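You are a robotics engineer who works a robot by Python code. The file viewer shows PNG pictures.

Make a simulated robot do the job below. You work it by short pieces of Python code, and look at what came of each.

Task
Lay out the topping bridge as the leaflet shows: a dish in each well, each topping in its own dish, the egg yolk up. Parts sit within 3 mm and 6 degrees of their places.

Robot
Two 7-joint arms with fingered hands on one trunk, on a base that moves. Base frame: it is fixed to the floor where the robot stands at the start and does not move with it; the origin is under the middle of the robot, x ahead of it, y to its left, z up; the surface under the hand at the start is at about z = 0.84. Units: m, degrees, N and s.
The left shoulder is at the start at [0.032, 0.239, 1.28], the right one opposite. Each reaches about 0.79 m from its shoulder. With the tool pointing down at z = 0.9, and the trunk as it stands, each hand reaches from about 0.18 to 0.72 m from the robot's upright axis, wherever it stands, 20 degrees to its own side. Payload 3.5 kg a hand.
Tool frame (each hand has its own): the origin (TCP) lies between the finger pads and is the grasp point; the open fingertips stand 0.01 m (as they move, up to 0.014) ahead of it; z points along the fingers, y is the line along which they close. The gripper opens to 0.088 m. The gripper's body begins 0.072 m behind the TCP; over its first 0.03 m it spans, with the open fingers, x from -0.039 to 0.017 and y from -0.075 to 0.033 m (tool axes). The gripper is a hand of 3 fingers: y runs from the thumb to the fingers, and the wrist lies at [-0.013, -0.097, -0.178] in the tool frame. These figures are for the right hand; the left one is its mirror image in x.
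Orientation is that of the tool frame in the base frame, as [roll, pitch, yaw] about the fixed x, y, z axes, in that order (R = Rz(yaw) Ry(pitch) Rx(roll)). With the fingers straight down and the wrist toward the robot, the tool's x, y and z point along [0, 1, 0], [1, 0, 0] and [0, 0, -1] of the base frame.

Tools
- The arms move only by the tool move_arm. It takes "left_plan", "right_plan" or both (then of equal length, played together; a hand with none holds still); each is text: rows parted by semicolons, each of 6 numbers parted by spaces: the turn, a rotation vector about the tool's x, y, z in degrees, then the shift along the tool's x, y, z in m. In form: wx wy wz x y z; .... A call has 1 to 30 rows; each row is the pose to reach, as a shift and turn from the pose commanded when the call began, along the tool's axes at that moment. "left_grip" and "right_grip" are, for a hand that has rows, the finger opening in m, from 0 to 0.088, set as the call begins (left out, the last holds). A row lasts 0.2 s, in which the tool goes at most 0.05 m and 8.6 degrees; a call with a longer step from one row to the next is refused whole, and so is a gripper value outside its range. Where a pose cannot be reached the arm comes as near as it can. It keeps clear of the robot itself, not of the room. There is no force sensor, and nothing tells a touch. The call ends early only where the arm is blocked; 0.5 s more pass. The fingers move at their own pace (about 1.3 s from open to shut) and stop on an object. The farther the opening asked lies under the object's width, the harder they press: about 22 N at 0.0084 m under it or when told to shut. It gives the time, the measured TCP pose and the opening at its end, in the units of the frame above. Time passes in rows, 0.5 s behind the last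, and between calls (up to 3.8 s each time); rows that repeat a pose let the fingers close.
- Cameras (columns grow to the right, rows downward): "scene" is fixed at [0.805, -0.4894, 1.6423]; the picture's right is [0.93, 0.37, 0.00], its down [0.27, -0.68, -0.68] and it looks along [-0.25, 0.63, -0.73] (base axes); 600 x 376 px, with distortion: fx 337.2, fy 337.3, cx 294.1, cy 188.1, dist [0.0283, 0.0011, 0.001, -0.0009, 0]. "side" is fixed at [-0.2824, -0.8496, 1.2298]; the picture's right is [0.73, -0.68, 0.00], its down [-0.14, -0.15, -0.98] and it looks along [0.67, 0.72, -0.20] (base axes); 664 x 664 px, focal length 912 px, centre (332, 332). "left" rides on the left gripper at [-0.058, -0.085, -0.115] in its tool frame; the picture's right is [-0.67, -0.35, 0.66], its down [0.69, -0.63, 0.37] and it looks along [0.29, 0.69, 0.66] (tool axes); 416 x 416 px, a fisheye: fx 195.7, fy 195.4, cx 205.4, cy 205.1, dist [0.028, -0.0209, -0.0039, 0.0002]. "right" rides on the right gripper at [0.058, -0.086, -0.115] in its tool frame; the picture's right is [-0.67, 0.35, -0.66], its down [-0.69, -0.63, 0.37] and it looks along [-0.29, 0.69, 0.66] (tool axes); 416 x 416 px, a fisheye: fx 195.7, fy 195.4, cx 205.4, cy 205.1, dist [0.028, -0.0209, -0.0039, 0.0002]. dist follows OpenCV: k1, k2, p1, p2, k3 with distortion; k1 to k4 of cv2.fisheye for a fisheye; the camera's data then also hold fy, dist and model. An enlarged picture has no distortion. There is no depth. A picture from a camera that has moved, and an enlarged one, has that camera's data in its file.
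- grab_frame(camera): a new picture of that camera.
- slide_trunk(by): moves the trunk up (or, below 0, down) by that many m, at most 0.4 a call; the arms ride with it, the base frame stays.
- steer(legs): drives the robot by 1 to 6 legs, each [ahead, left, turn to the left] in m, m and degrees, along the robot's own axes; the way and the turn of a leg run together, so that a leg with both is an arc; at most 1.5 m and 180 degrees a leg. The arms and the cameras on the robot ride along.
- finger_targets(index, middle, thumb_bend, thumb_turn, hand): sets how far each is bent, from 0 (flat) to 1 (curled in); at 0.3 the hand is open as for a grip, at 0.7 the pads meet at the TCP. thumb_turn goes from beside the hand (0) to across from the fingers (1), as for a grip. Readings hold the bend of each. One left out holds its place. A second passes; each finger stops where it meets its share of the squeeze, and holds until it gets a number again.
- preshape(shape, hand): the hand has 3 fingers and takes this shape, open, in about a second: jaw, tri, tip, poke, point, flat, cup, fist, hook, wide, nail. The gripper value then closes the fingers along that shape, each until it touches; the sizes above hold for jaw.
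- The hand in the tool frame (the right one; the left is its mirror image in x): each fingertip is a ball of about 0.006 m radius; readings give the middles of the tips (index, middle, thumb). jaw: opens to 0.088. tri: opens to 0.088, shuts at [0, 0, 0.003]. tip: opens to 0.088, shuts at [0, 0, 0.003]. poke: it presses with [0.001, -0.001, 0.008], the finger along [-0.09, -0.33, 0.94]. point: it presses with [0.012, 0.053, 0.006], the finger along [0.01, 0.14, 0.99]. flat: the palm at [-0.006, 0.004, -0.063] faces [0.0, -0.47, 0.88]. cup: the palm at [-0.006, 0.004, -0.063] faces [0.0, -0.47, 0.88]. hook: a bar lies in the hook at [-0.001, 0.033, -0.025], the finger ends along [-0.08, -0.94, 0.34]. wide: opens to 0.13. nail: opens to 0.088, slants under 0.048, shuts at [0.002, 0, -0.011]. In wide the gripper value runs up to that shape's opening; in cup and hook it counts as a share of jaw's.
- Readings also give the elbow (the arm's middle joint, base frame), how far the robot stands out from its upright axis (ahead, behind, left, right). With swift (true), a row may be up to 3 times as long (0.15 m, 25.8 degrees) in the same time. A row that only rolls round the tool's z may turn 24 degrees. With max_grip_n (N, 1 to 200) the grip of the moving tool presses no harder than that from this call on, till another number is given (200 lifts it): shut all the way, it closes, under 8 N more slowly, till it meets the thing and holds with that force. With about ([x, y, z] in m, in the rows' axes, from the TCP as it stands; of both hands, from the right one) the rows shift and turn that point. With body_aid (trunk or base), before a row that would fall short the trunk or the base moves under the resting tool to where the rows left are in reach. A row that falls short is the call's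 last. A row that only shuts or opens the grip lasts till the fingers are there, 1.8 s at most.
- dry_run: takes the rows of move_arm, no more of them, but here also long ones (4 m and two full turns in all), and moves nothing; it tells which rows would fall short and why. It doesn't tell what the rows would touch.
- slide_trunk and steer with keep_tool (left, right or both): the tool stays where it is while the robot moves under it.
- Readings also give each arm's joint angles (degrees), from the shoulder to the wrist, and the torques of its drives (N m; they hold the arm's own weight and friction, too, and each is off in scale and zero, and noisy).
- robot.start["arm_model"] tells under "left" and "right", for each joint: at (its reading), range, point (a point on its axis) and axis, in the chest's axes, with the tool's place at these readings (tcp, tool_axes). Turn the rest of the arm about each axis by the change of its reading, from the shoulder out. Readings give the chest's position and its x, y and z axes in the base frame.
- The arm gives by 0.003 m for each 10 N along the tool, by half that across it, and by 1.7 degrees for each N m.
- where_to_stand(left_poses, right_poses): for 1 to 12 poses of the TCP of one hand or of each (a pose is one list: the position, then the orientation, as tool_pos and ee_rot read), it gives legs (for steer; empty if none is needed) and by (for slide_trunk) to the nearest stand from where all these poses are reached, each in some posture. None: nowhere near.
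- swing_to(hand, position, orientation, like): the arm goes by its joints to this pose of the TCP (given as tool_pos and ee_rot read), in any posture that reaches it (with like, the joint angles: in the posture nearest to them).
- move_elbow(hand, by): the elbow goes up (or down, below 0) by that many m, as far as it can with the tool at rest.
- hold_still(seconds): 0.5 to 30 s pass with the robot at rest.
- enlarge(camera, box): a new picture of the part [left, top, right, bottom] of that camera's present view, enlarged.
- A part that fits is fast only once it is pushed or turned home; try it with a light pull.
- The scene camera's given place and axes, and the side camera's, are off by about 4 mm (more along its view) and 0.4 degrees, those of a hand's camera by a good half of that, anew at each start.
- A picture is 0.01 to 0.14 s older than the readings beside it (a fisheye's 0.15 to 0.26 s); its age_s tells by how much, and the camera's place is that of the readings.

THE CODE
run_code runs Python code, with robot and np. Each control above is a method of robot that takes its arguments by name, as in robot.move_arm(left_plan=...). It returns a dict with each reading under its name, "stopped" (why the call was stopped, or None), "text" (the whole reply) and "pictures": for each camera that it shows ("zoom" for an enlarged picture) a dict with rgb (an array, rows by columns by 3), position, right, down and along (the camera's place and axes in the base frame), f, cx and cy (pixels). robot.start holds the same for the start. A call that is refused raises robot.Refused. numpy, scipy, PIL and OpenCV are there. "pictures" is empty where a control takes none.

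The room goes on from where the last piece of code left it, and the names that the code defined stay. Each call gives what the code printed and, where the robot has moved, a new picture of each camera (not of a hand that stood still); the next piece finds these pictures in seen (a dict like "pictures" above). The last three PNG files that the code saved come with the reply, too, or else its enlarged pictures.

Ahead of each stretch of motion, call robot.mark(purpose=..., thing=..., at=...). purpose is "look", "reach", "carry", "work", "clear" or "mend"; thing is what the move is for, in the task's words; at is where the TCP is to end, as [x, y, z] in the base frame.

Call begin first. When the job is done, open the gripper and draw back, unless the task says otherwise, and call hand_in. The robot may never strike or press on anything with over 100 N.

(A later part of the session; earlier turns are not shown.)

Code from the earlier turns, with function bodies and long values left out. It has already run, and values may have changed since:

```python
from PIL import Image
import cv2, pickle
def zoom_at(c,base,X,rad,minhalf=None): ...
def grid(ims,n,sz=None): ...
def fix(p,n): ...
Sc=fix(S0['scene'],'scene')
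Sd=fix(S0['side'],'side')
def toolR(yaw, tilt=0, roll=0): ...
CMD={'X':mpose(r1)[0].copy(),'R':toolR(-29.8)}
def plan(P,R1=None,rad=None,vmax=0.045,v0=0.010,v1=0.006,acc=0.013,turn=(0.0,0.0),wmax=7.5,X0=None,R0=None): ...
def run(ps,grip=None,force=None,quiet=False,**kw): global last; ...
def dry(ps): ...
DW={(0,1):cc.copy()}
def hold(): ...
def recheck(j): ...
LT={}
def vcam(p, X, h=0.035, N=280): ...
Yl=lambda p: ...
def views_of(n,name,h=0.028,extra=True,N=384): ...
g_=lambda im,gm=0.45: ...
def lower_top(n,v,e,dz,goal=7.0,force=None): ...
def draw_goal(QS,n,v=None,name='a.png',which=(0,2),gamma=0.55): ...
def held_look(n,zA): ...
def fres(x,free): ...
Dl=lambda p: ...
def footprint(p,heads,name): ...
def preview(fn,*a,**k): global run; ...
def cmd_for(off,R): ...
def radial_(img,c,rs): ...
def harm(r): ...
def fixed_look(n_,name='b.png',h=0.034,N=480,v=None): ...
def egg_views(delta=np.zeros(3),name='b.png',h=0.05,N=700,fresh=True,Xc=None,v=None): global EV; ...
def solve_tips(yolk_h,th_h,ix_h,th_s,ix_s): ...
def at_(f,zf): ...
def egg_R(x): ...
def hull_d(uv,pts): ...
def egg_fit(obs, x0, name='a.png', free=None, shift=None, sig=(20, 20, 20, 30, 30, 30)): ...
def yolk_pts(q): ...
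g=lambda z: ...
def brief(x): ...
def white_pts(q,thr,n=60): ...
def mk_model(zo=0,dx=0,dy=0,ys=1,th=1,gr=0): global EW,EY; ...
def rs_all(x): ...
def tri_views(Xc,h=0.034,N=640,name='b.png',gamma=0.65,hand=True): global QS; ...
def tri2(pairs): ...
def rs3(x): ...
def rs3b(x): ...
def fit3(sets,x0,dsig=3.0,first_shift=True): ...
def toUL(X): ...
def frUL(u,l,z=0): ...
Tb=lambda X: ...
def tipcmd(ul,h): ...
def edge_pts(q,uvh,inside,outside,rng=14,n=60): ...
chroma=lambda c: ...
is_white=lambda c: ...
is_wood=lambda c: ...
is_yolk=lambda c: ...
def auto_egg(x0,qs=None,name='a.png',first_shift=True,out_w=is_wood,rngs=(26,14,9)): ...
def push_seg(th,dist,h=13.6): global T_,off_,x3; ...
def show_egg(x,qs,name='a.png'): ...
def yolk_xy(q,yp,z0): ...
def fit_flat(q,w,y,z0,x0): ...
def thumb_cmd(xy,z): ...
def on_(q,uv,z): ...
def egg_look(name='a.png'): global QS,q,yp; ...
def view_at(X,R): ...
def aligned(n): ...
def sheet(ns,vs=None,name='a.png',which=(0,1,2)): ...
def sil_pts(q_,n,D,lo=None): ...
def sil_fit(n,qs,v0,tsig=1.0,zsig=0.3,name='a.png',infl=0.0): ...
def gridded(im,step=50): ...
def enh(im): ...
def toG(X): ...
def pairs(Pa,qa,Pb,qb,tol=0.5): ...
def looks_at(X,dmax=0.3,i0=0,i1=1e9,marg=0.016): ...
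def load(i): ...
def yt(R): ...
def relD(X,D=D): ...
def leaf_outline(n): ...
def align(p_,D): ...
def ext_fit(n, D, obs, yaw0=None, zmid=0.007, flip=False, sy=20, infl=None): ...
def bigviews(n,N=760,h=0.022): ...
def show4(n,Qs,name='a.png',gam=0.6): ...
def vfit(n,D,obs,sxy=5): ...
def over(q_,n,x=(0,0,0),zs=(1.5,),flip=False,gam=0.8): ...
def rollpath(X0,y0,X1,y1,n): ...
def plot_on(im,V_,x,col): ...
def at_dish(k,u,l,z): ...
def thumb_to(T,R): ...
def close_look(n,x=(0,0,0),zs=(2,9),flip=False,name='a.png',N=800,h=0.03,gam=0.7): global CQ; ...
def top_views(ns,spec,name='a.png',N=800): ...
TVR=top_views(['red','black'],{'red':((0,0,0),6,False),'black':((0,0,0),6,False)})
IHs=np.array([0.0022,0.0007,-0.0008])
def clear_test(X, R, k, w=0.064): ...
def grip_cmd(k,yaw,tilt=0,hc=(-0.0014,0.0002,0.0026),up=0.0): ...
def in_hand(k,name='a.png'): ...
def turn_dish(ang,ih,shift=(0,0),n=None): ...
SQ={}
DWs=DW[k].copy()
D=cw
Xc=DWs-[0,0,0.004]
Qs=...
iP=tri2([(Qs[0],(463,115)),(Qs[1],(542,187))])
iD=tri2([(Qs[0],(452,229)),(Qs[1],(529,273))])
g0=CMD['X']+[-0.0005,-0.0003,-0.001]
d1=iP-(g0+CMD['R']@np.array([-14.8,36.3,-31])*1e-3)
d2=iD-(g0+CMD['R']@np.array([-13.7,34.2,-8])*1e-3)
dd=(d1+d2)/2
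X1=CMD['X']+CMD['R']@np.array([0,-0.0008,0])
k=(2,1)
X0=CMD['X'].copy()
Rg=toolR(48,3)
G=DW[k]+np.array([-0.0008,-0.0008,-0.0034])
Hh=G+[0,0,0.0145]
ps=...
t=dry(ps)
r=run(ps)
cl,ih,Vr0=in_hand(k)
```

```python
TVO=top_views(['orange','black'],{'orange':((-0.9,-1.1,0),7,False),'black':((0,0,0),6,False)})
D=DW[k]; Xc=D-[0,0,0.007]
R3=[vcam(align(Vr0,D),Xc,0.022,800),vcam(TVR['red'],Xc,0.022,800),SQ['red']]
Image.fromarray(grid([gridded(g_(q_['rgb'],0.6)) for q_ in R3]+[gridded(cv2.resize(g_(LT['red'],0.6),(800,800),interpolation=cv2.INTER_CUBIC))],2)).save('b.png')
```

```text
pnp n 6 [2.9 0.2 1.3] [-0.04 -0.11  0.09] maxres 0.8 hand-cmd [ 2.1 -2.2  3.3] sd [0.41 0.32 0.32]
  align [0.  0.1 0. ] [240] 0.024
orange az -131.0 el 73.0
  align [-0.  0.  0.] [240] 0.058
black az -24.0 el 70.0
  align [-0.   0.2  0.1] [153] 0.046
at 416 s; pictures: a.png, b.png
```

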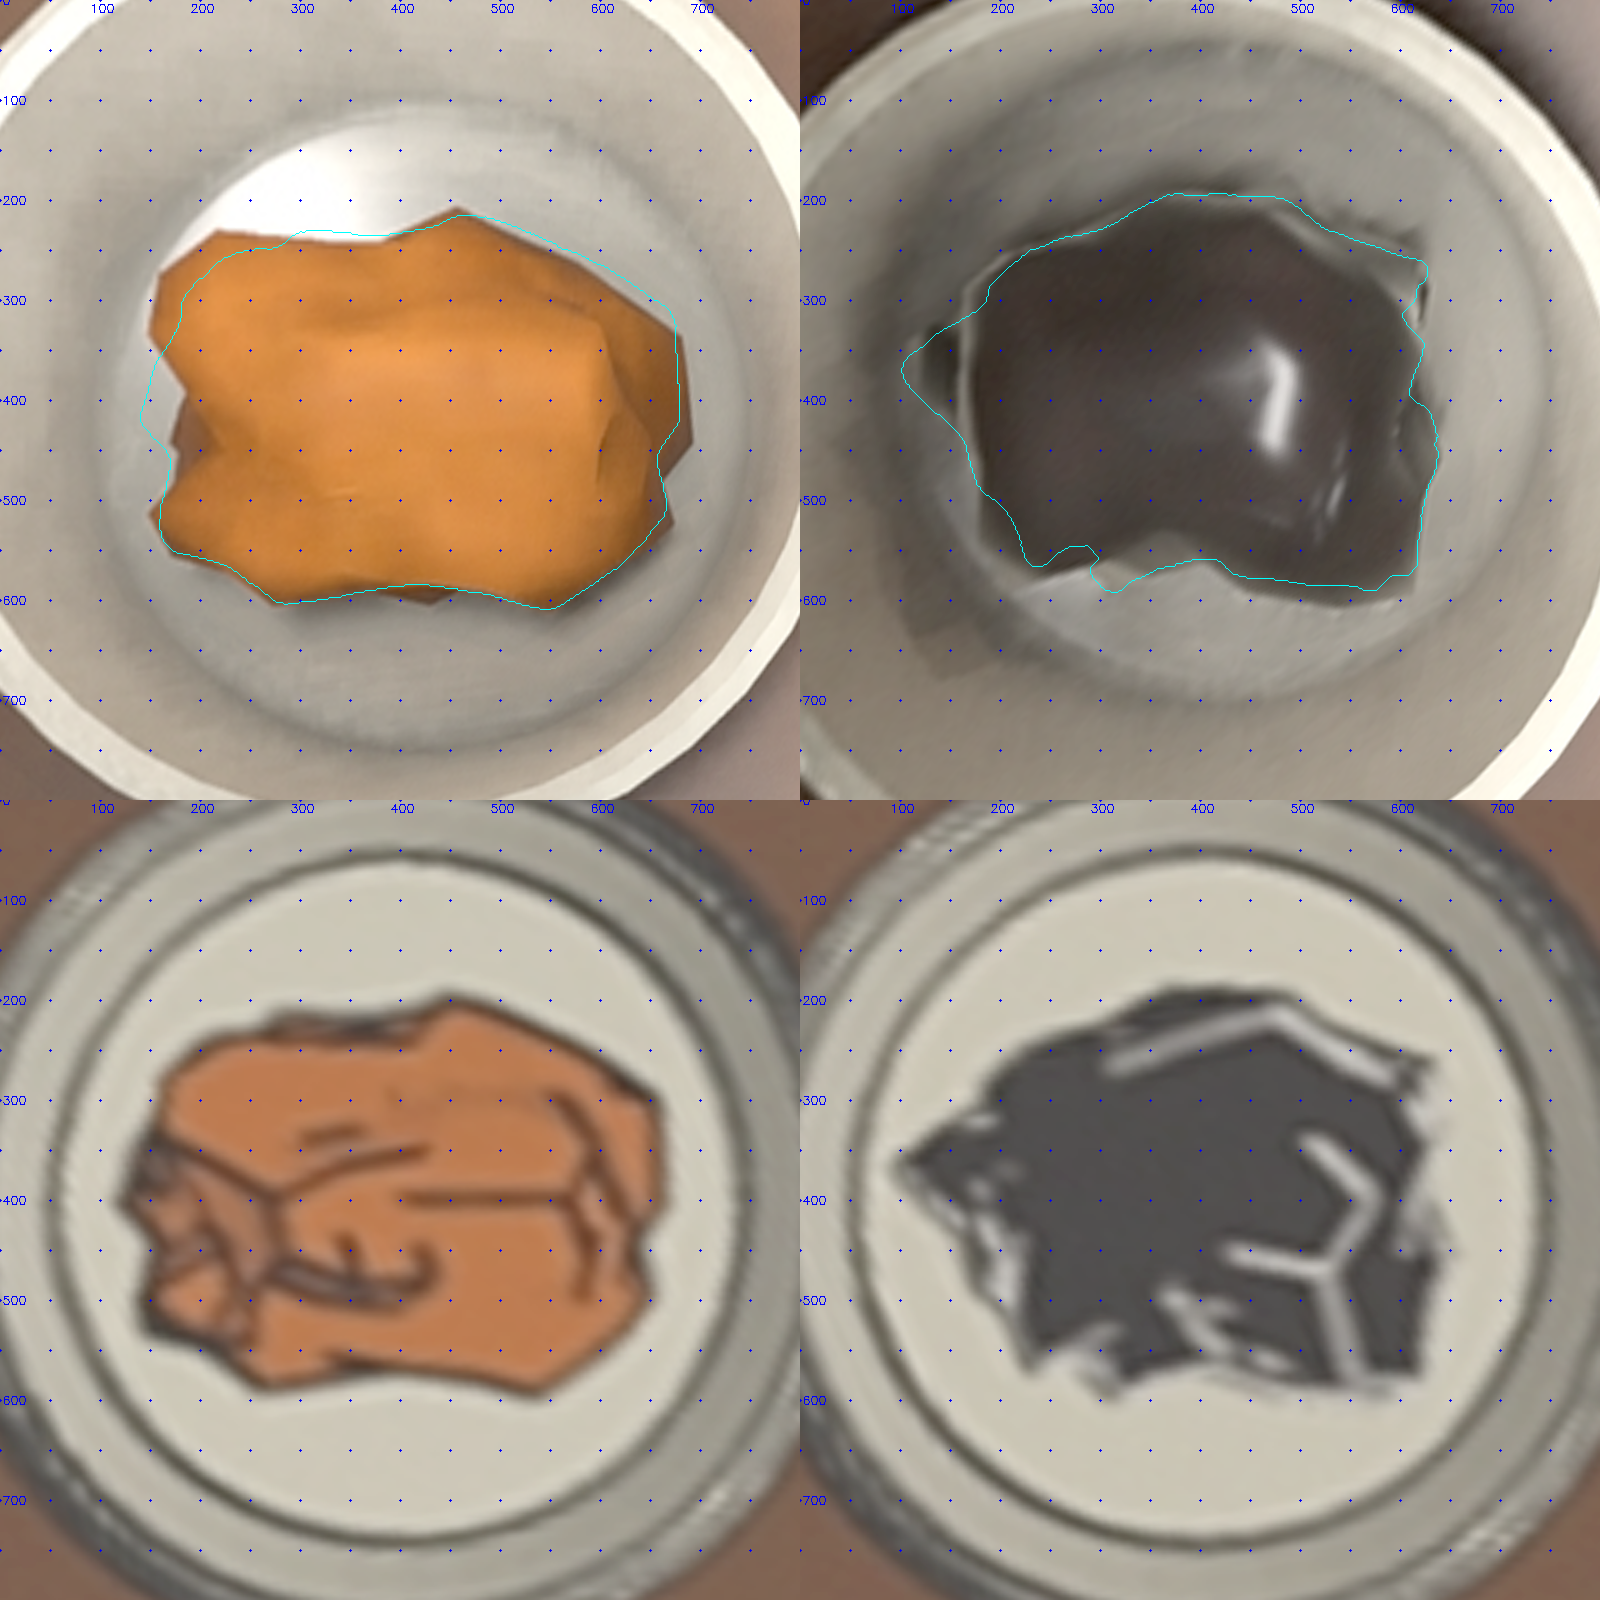

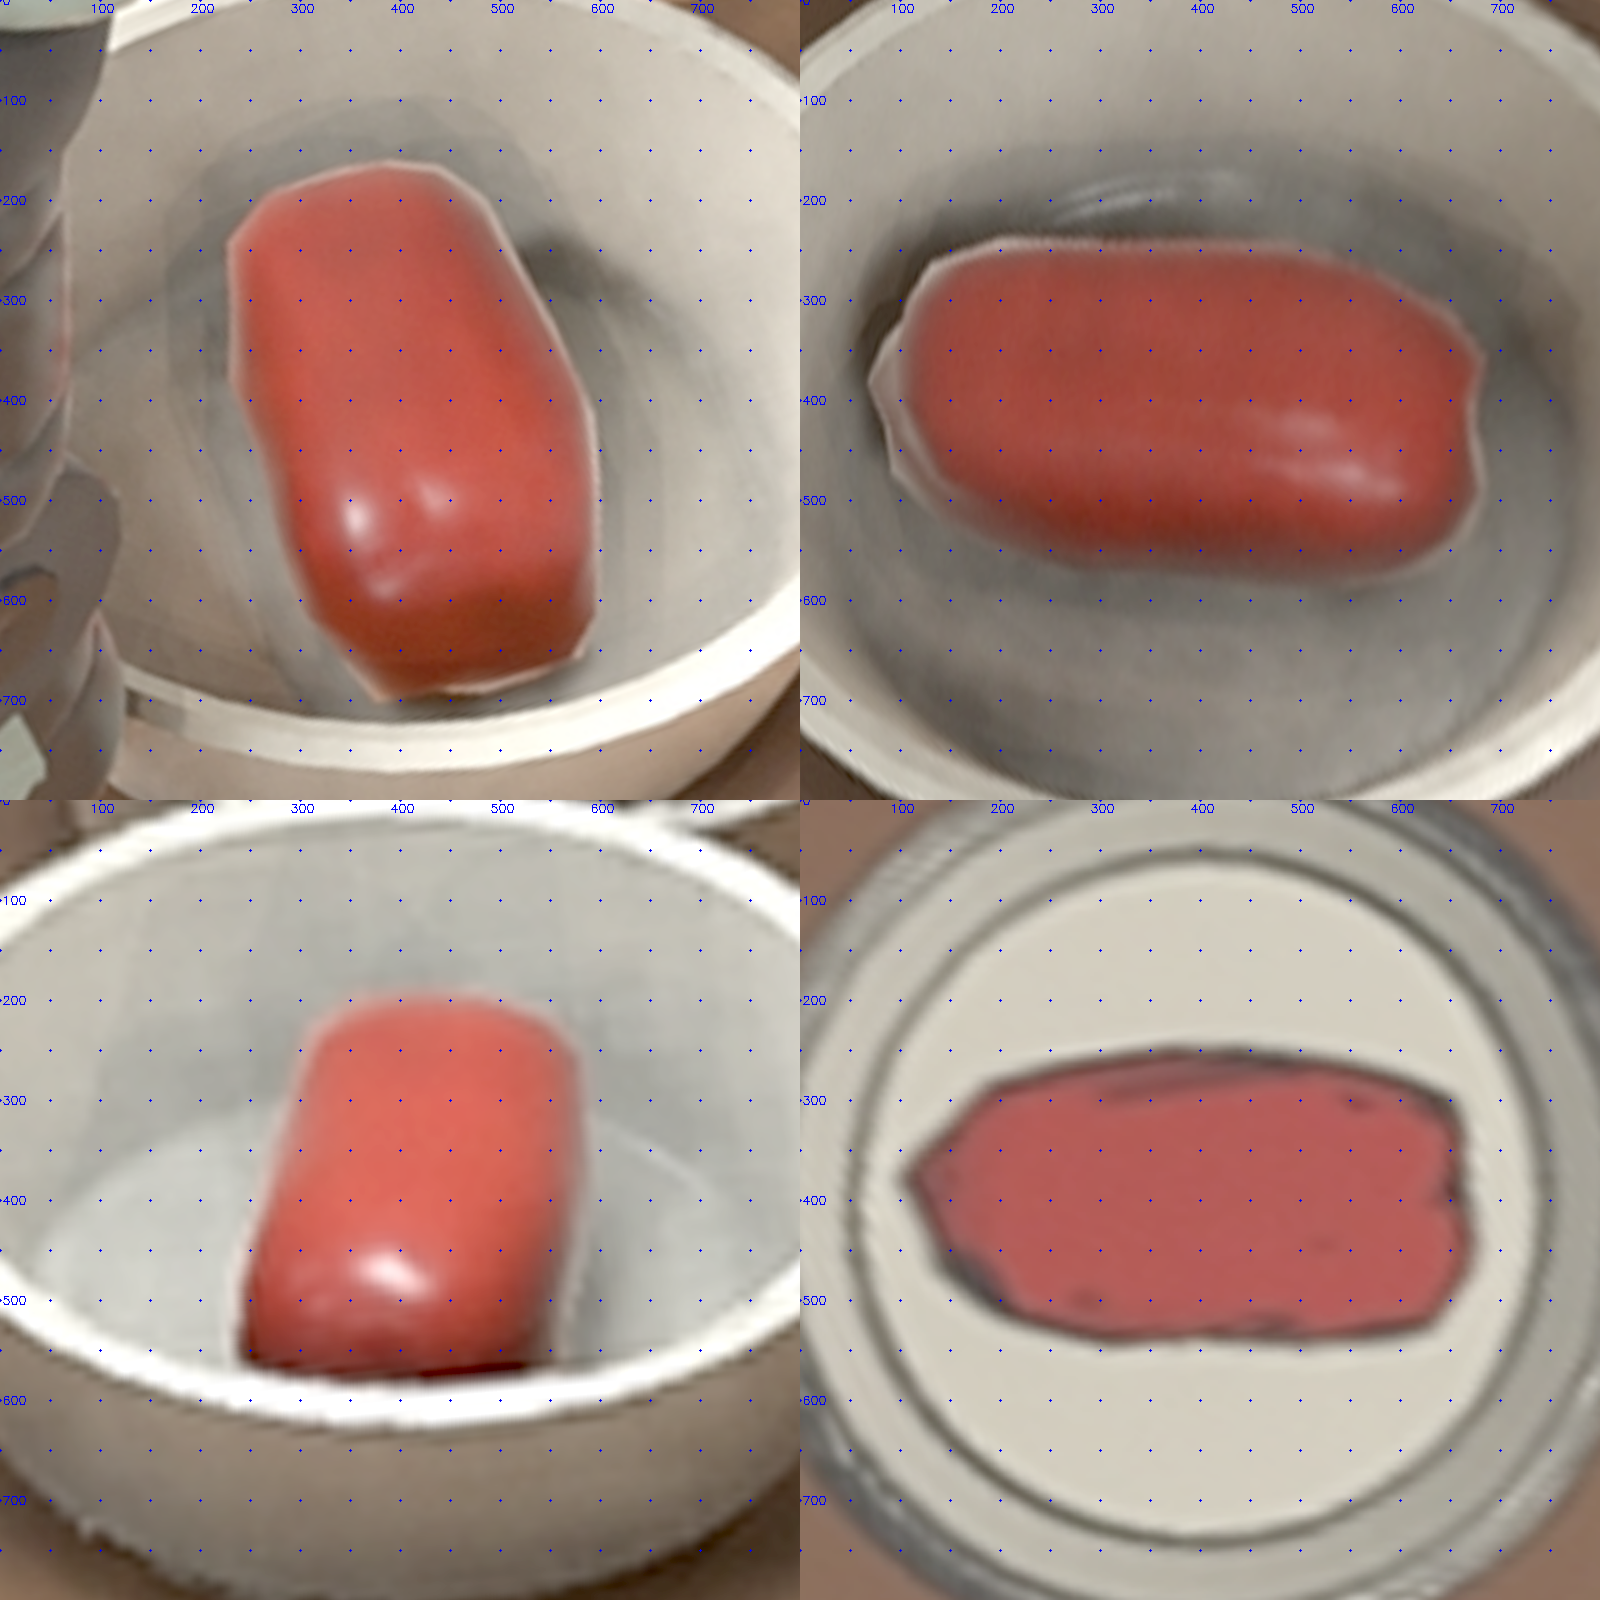

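```python
x=ext_fit('red',D,[(R3[0],(227,245),-1),(R3[0],(600,520),1),(R3[1],(68,381),-1),(R3[1],(684,490),1),(R3[2],(230,555),-1),(R3[2],(582,300),1)],infl=0.6,sy=8)
Image.fromarray(np.hstack([over(R3[0],'red',x[:3],(3,9)),over(R3[1],'red',x[:3],(3,9))])).save('a.png')
```

```text
red xy [0.46 0.97] |d| 1.08 dyaw -3.5 line 0.69 res [ 0.19 -0.06 -0.13 -0.04 -0.04  0.15] sd [0.14 0.18 1.04 0.1 ]
at 416 s; pictures: a.png
```

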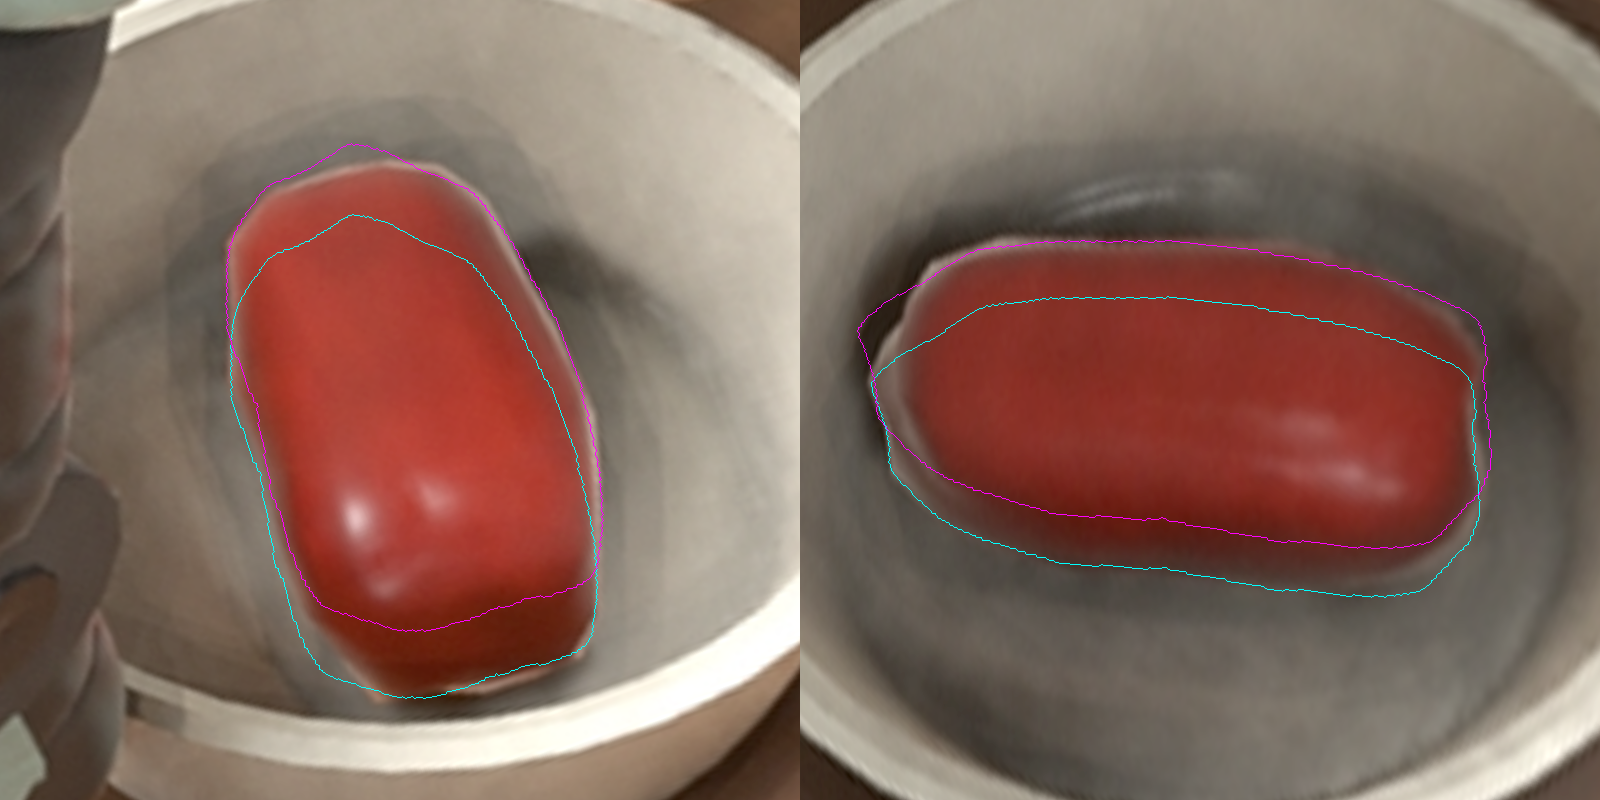

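```python
X0=CMD['X'].copy(); R0=CMD['R']; sh=toolR(48)@np.array([0.0003,-0.0006,0]); Xg=X0+sh-[0,0,0.0145]
r=run([(X0+sh*0.85-[0,0,0.002],R0),(X0+sh-[0,0,0.007],R0),(X0+sh-[0,0,0.012],R0),(Xg,R0)],grip=0.064)
cl,ih,Vr1=in_hand(k)
assert np.hypot(*(ih-IHs)[:2])<0.0016 and np.linalg.norm(cl-DW[k])<0.001
r=run(hold()*2,grip=0.046,force=3); print(r['left_fingertips'])
cl,ih,Vr2=in_hand(k)
```

```text
t 417.3 rows 4 cmd [0.583  0.4574 0.9115] err mm [-1.9 -2.4  2.2] deg [ 0.13  0.15 -0.2 ] w 0.0634 q [-29.2, 21.5, 62.9, 114.6, 46.6, -99.6, 70.7] elbow [0.2321, 0.3433, 0.9944]
 pnp n 5 [ 2.5 -0.   0.3] [-0.06  0.01 -0.03] maxres 0.9 hand-cmd [ 1.8 -2.5  3.9] sd [0.39 0.3  0.3 ]
 dish moved (U,L,z) [ 0.2  0.1 -0.3] tilt [0.  0.1] [137] 0.045 in tool [2.7 2.6 1. ] off grip centre [0.5 1.9 1.8]
Traceback (most recent call last):
  File "code335", line 4, in <module>
    assert np.hypot(*(ih-IHs)[:2])<0.0016 and np.linalg.norm(cl-DW[k])<0.001
           ^^^^^^^^^^^^^^^^^^^^^^^^^^^^^^^^^^^^^^^^^^^^^^^^^^^^^^^^^^^^^^^^^
AssertionError
at 417 s; pictures: scene, left, side, a.png
```

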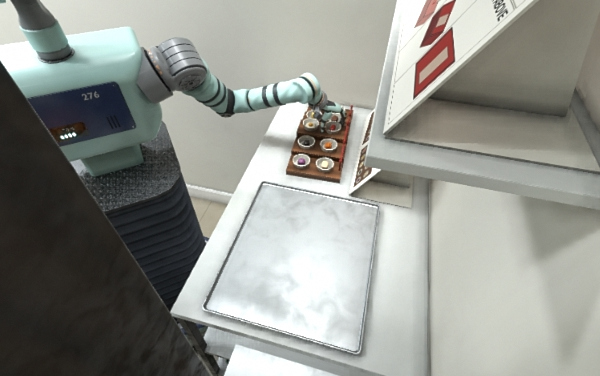

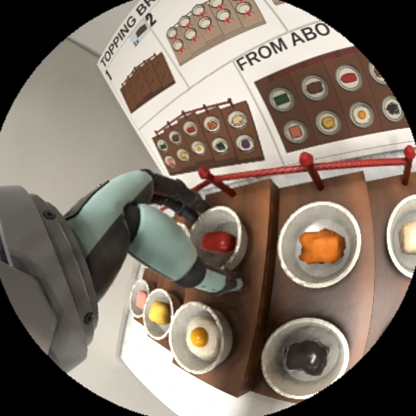

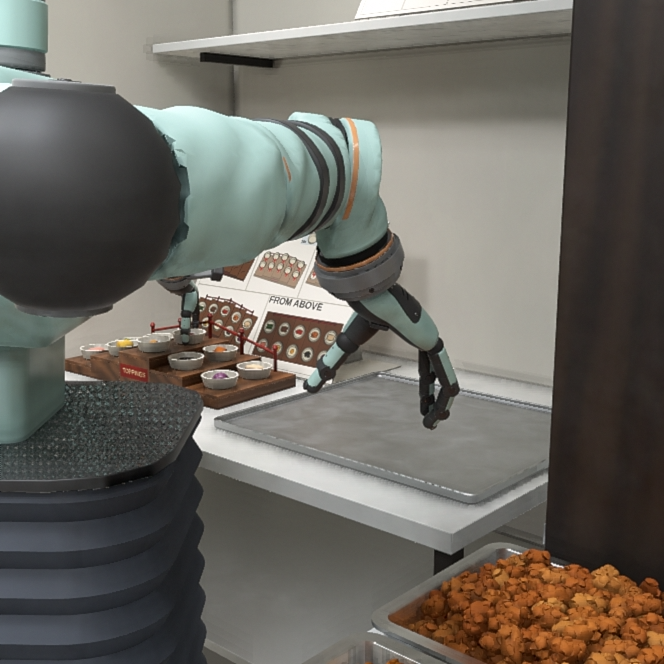

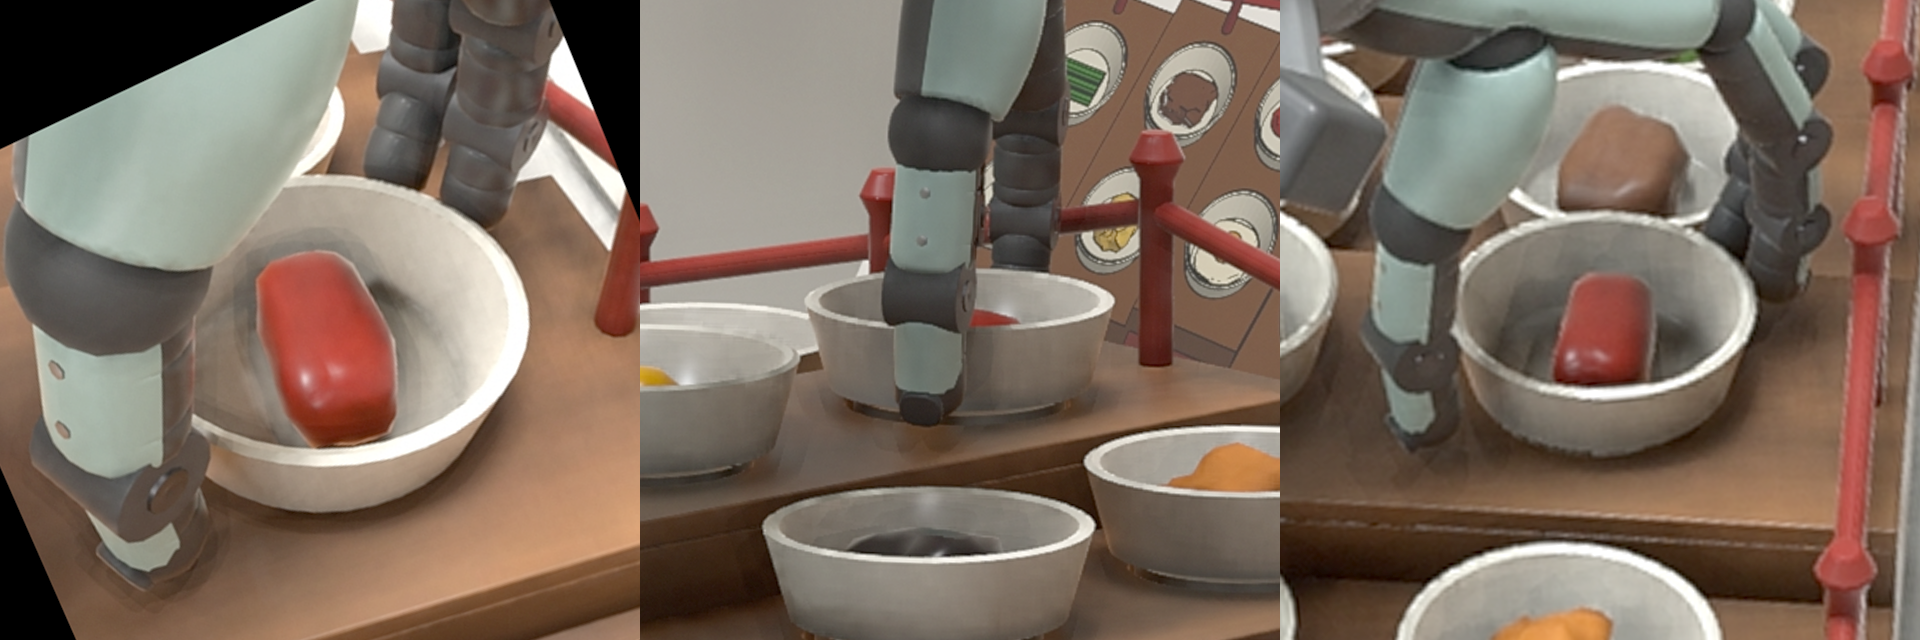

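```python
k=(2,1)
cl,ih,V=in_hand(k)
```

```text
pnp n 5 [ 2.5 -0.   0.3] [-0.05  0.01 -0.03] maxres 0.9 hand-cmd [ 1.8 -2.5  3.9] sd [0.39 0.3  0.3 ]
 dish moved (U,L,z) [ 0.2  0.2 -0.4] tilt [0.  0.1] [138] 0.037 in tool [2.7 2.7 1.1] off grip centre [0.5 2.  1.9]
at 417 s; pictures: a.png
```

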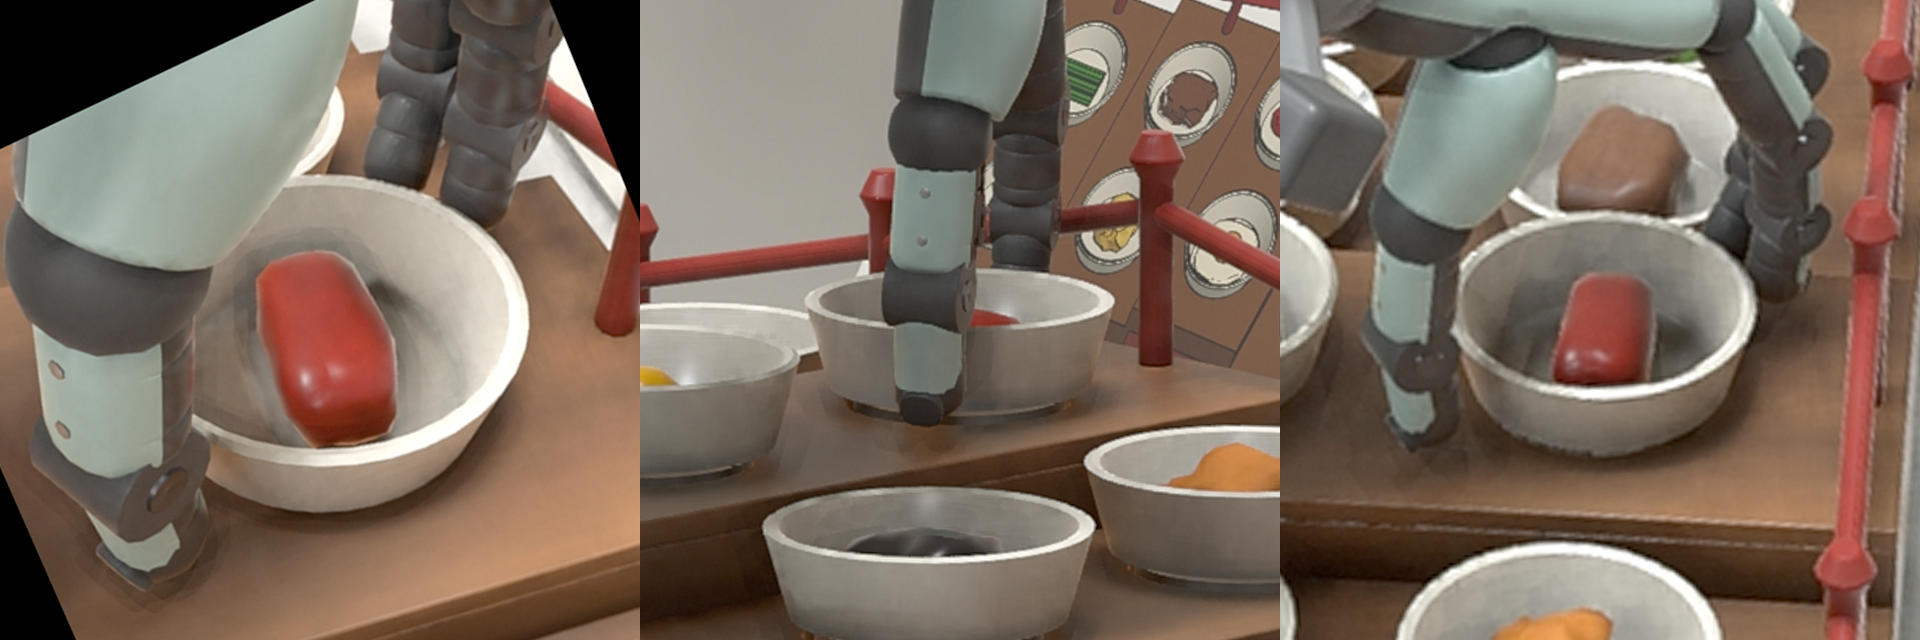

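```python
X1=CMD['X']+CMD['R']@np.array([0.0002,0.0012,0.0])+np.array([0,0,-0.0008])
robot.mark(purpose='mend',thing="the red topping's dish, gripped to turn it in its well",at=X1.tolist())
r=run([(X1,CMD['R'].copy())]*2,grip=0.046,force=3)
cl,ih,V=in_hand(k)
```

```text
t 418.2 rows 2 cmd [0.5836 0.4584 0.9107] err mm [-0.9 -1.6  0.9] deg [ 0.13  0.15 -0.2 ] w 0.0516 q [-29.2, 21.6, 62.8, 114.0, 46.4, -99.1, 70.4] elbow [0.2321, 0.3433, 0.9944]
 pnp n 5 [ 3.  -0.2 -0. ] [-0.06 -0.04  0.01] maxres 0.5 hand-cmd [ 2.1 -2.3  1.2] sd [0.38 0.3  0.29]
 dish moved (U,L,z) [-0.4 -0.4 -0.1] tilt [-0.2  0.1] [131] 0.048 in tool [ 2.5  0.5 -2.9] off grip centre [ 0.3 -0.2 -2.1]
at 418 s; pictures: scene, left, side, a.png
```

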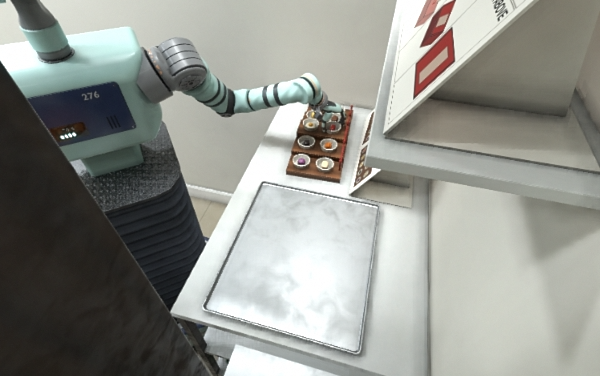

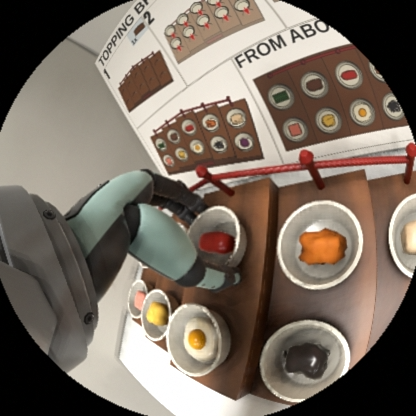

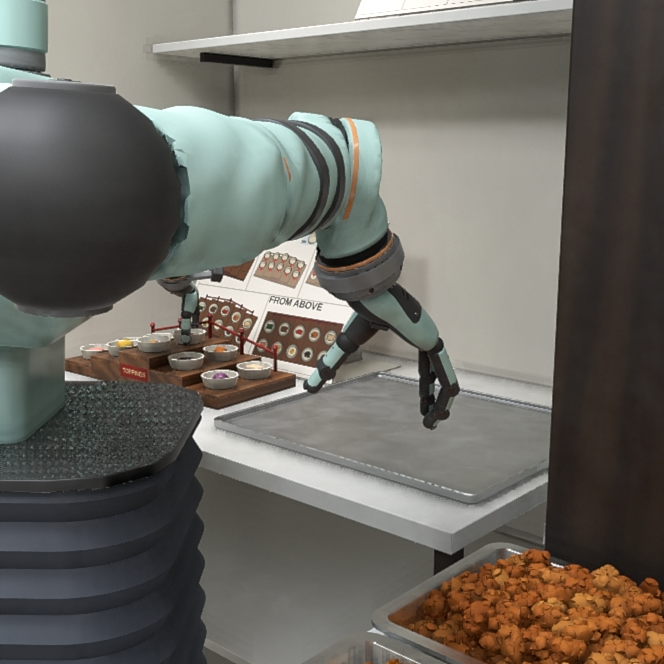

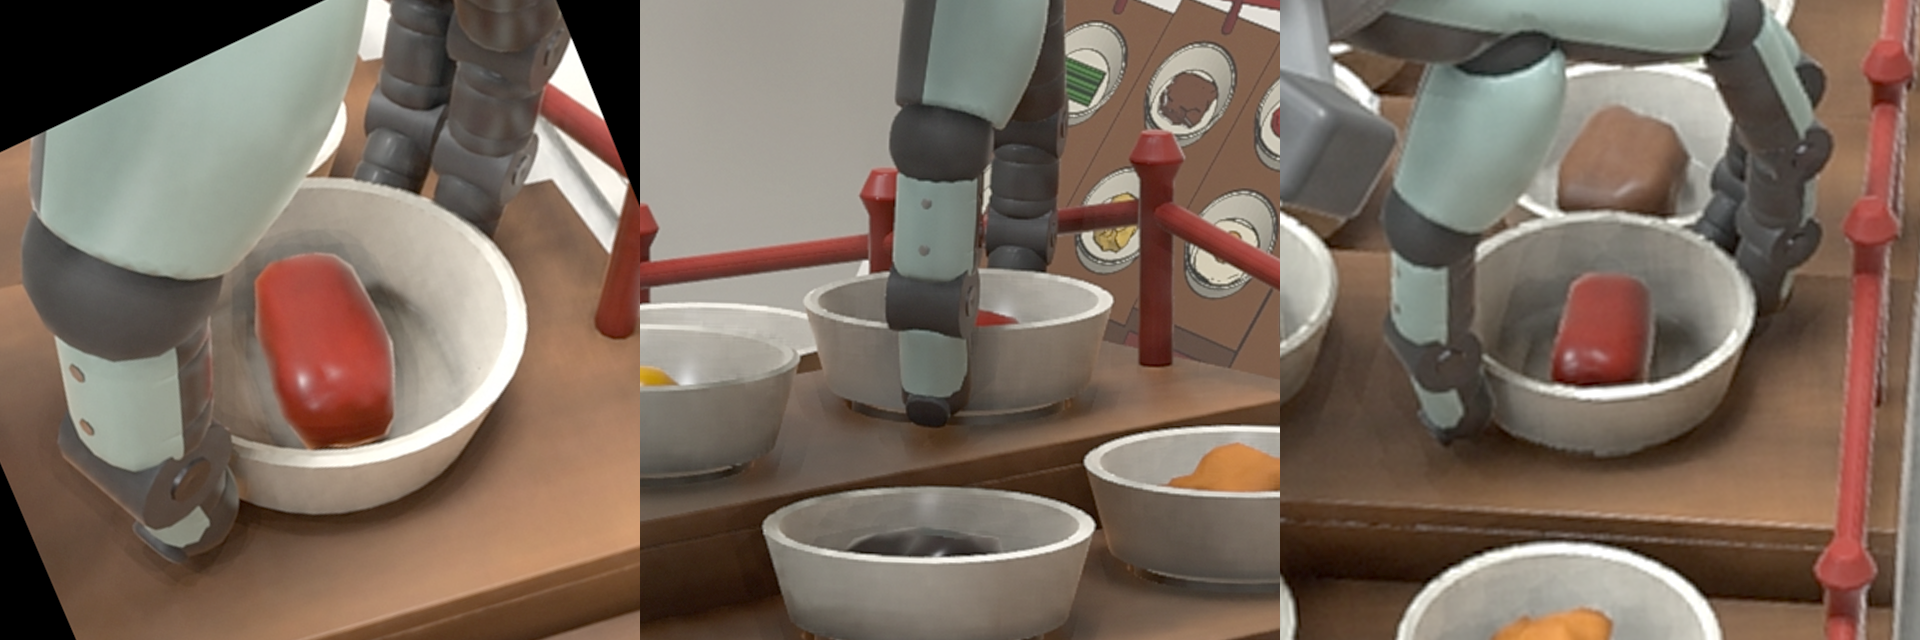

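```python
r=turn_dish(3.5,np.array([0.0013,0,-0.001]),(-0.2,-0.2))
cl,ih,V=in_hand(k)
```

```text
t 419.1 rows 2 cmd [0.5835 0.4582 0.9107] err mm [-1.  -1.2  1.1] deg [0.14 0.02 0.1 ] w 0.05 q [-27.5, 21.5, 63.0, 114.1, 45.0, -102.4, 74.1] elbow [0.2393, 0.3383, 0.9897]
 pnp n 5 [ 2.3 -0.1  0.4] [-0.17 -0.07 -0.07] maxres 0.6 hand-cmd [ 1.  -2.1  2.3] sd [0.48 0.32 0.31]
 dish moved (U,L,z) [-1.4 -0.2  1.5] tilt [-0.6 -0.5] [131] 0.049 in tool [ 2.3  0.7 -3.3] off grip centre [ 0.1  0.  -2.5]
at 419 s; pictures: scene, left, side, a.png
```

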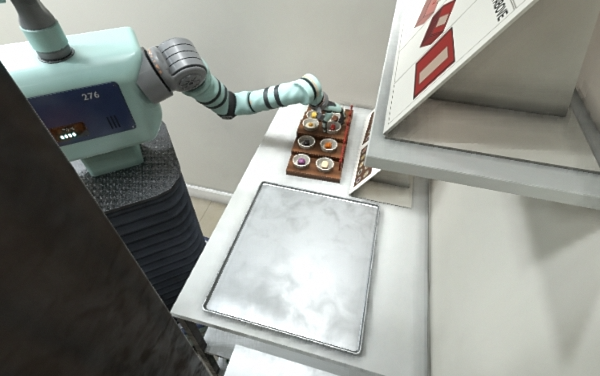

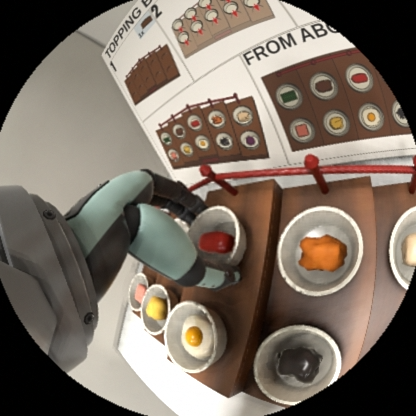

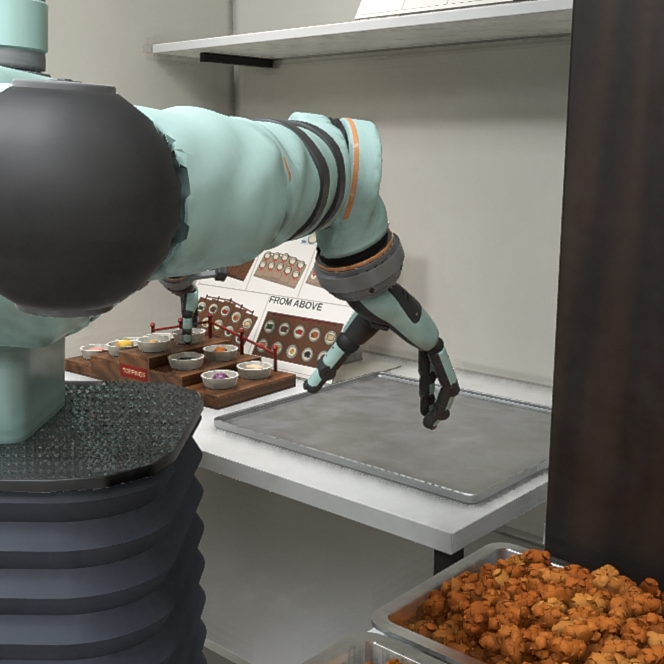

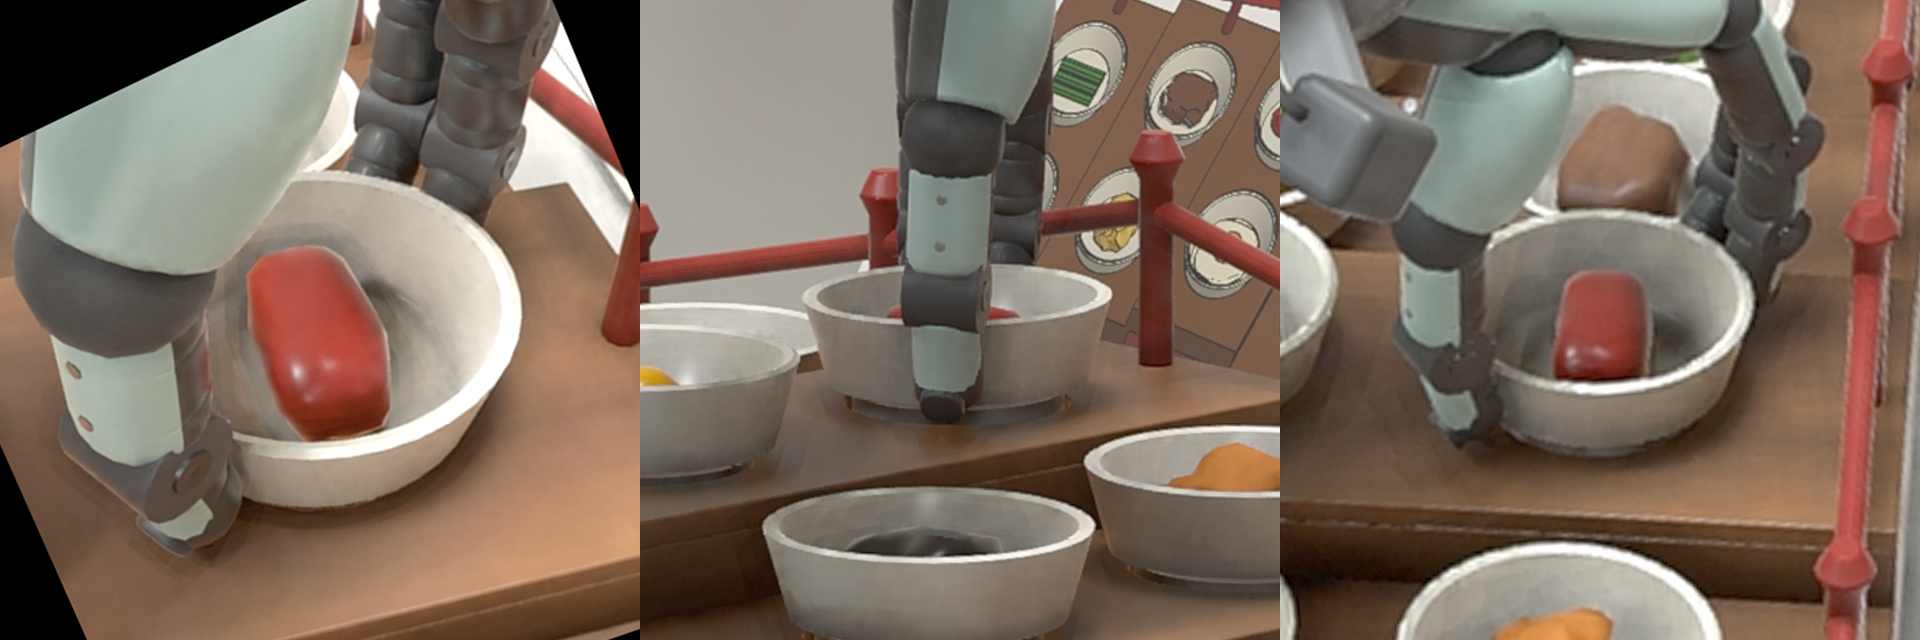

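```python
X1=CMD['X']+np.array([0.0003,0.0001,-0.0005])
robot.mark(purpose='clear',thing="the red topping's dish, let go in its well",at=X1.tolist())
r=run([(X1,CMD['R'].copy())]*2,grip=0.061)
cl,ih,V=in_hand(k)
recheck(k)
```

```text
t 420.4 rows 2 cmd [0.5838 0.4583 0.9102] err mm [-1.4 -1.4  1.7] deg [ 0.2   0.09 -0.1 ] w 0.0611 q [-27.5, 21.5, 63.0, 114.1, 45.0, -102.4, 74.1] elbow [0.2393, 0.3383, 0.9897]
 pnp n 5 [ 3.3 -0.1 -0.3] [-0.05 -0.03 -0.01] maxres 0.9 hand-cmd [ 1.5 -2.2  2.3] sd [0.39 0.29 0.3 ]
 dish moved (U,L,z) [-0.7  0.1  0. ] tilt [ 0.  -0.1] [133] 0.05 in tool [ 2.7  0.9 -2.4] off grip centre [ 0.5  0.2 -1.6]
placed (2, 1) [ 0.4  0.3 19.7] [0.4 0.3] [165] 0.146
at 420 s; pictures: scene, left, side, a.png
```

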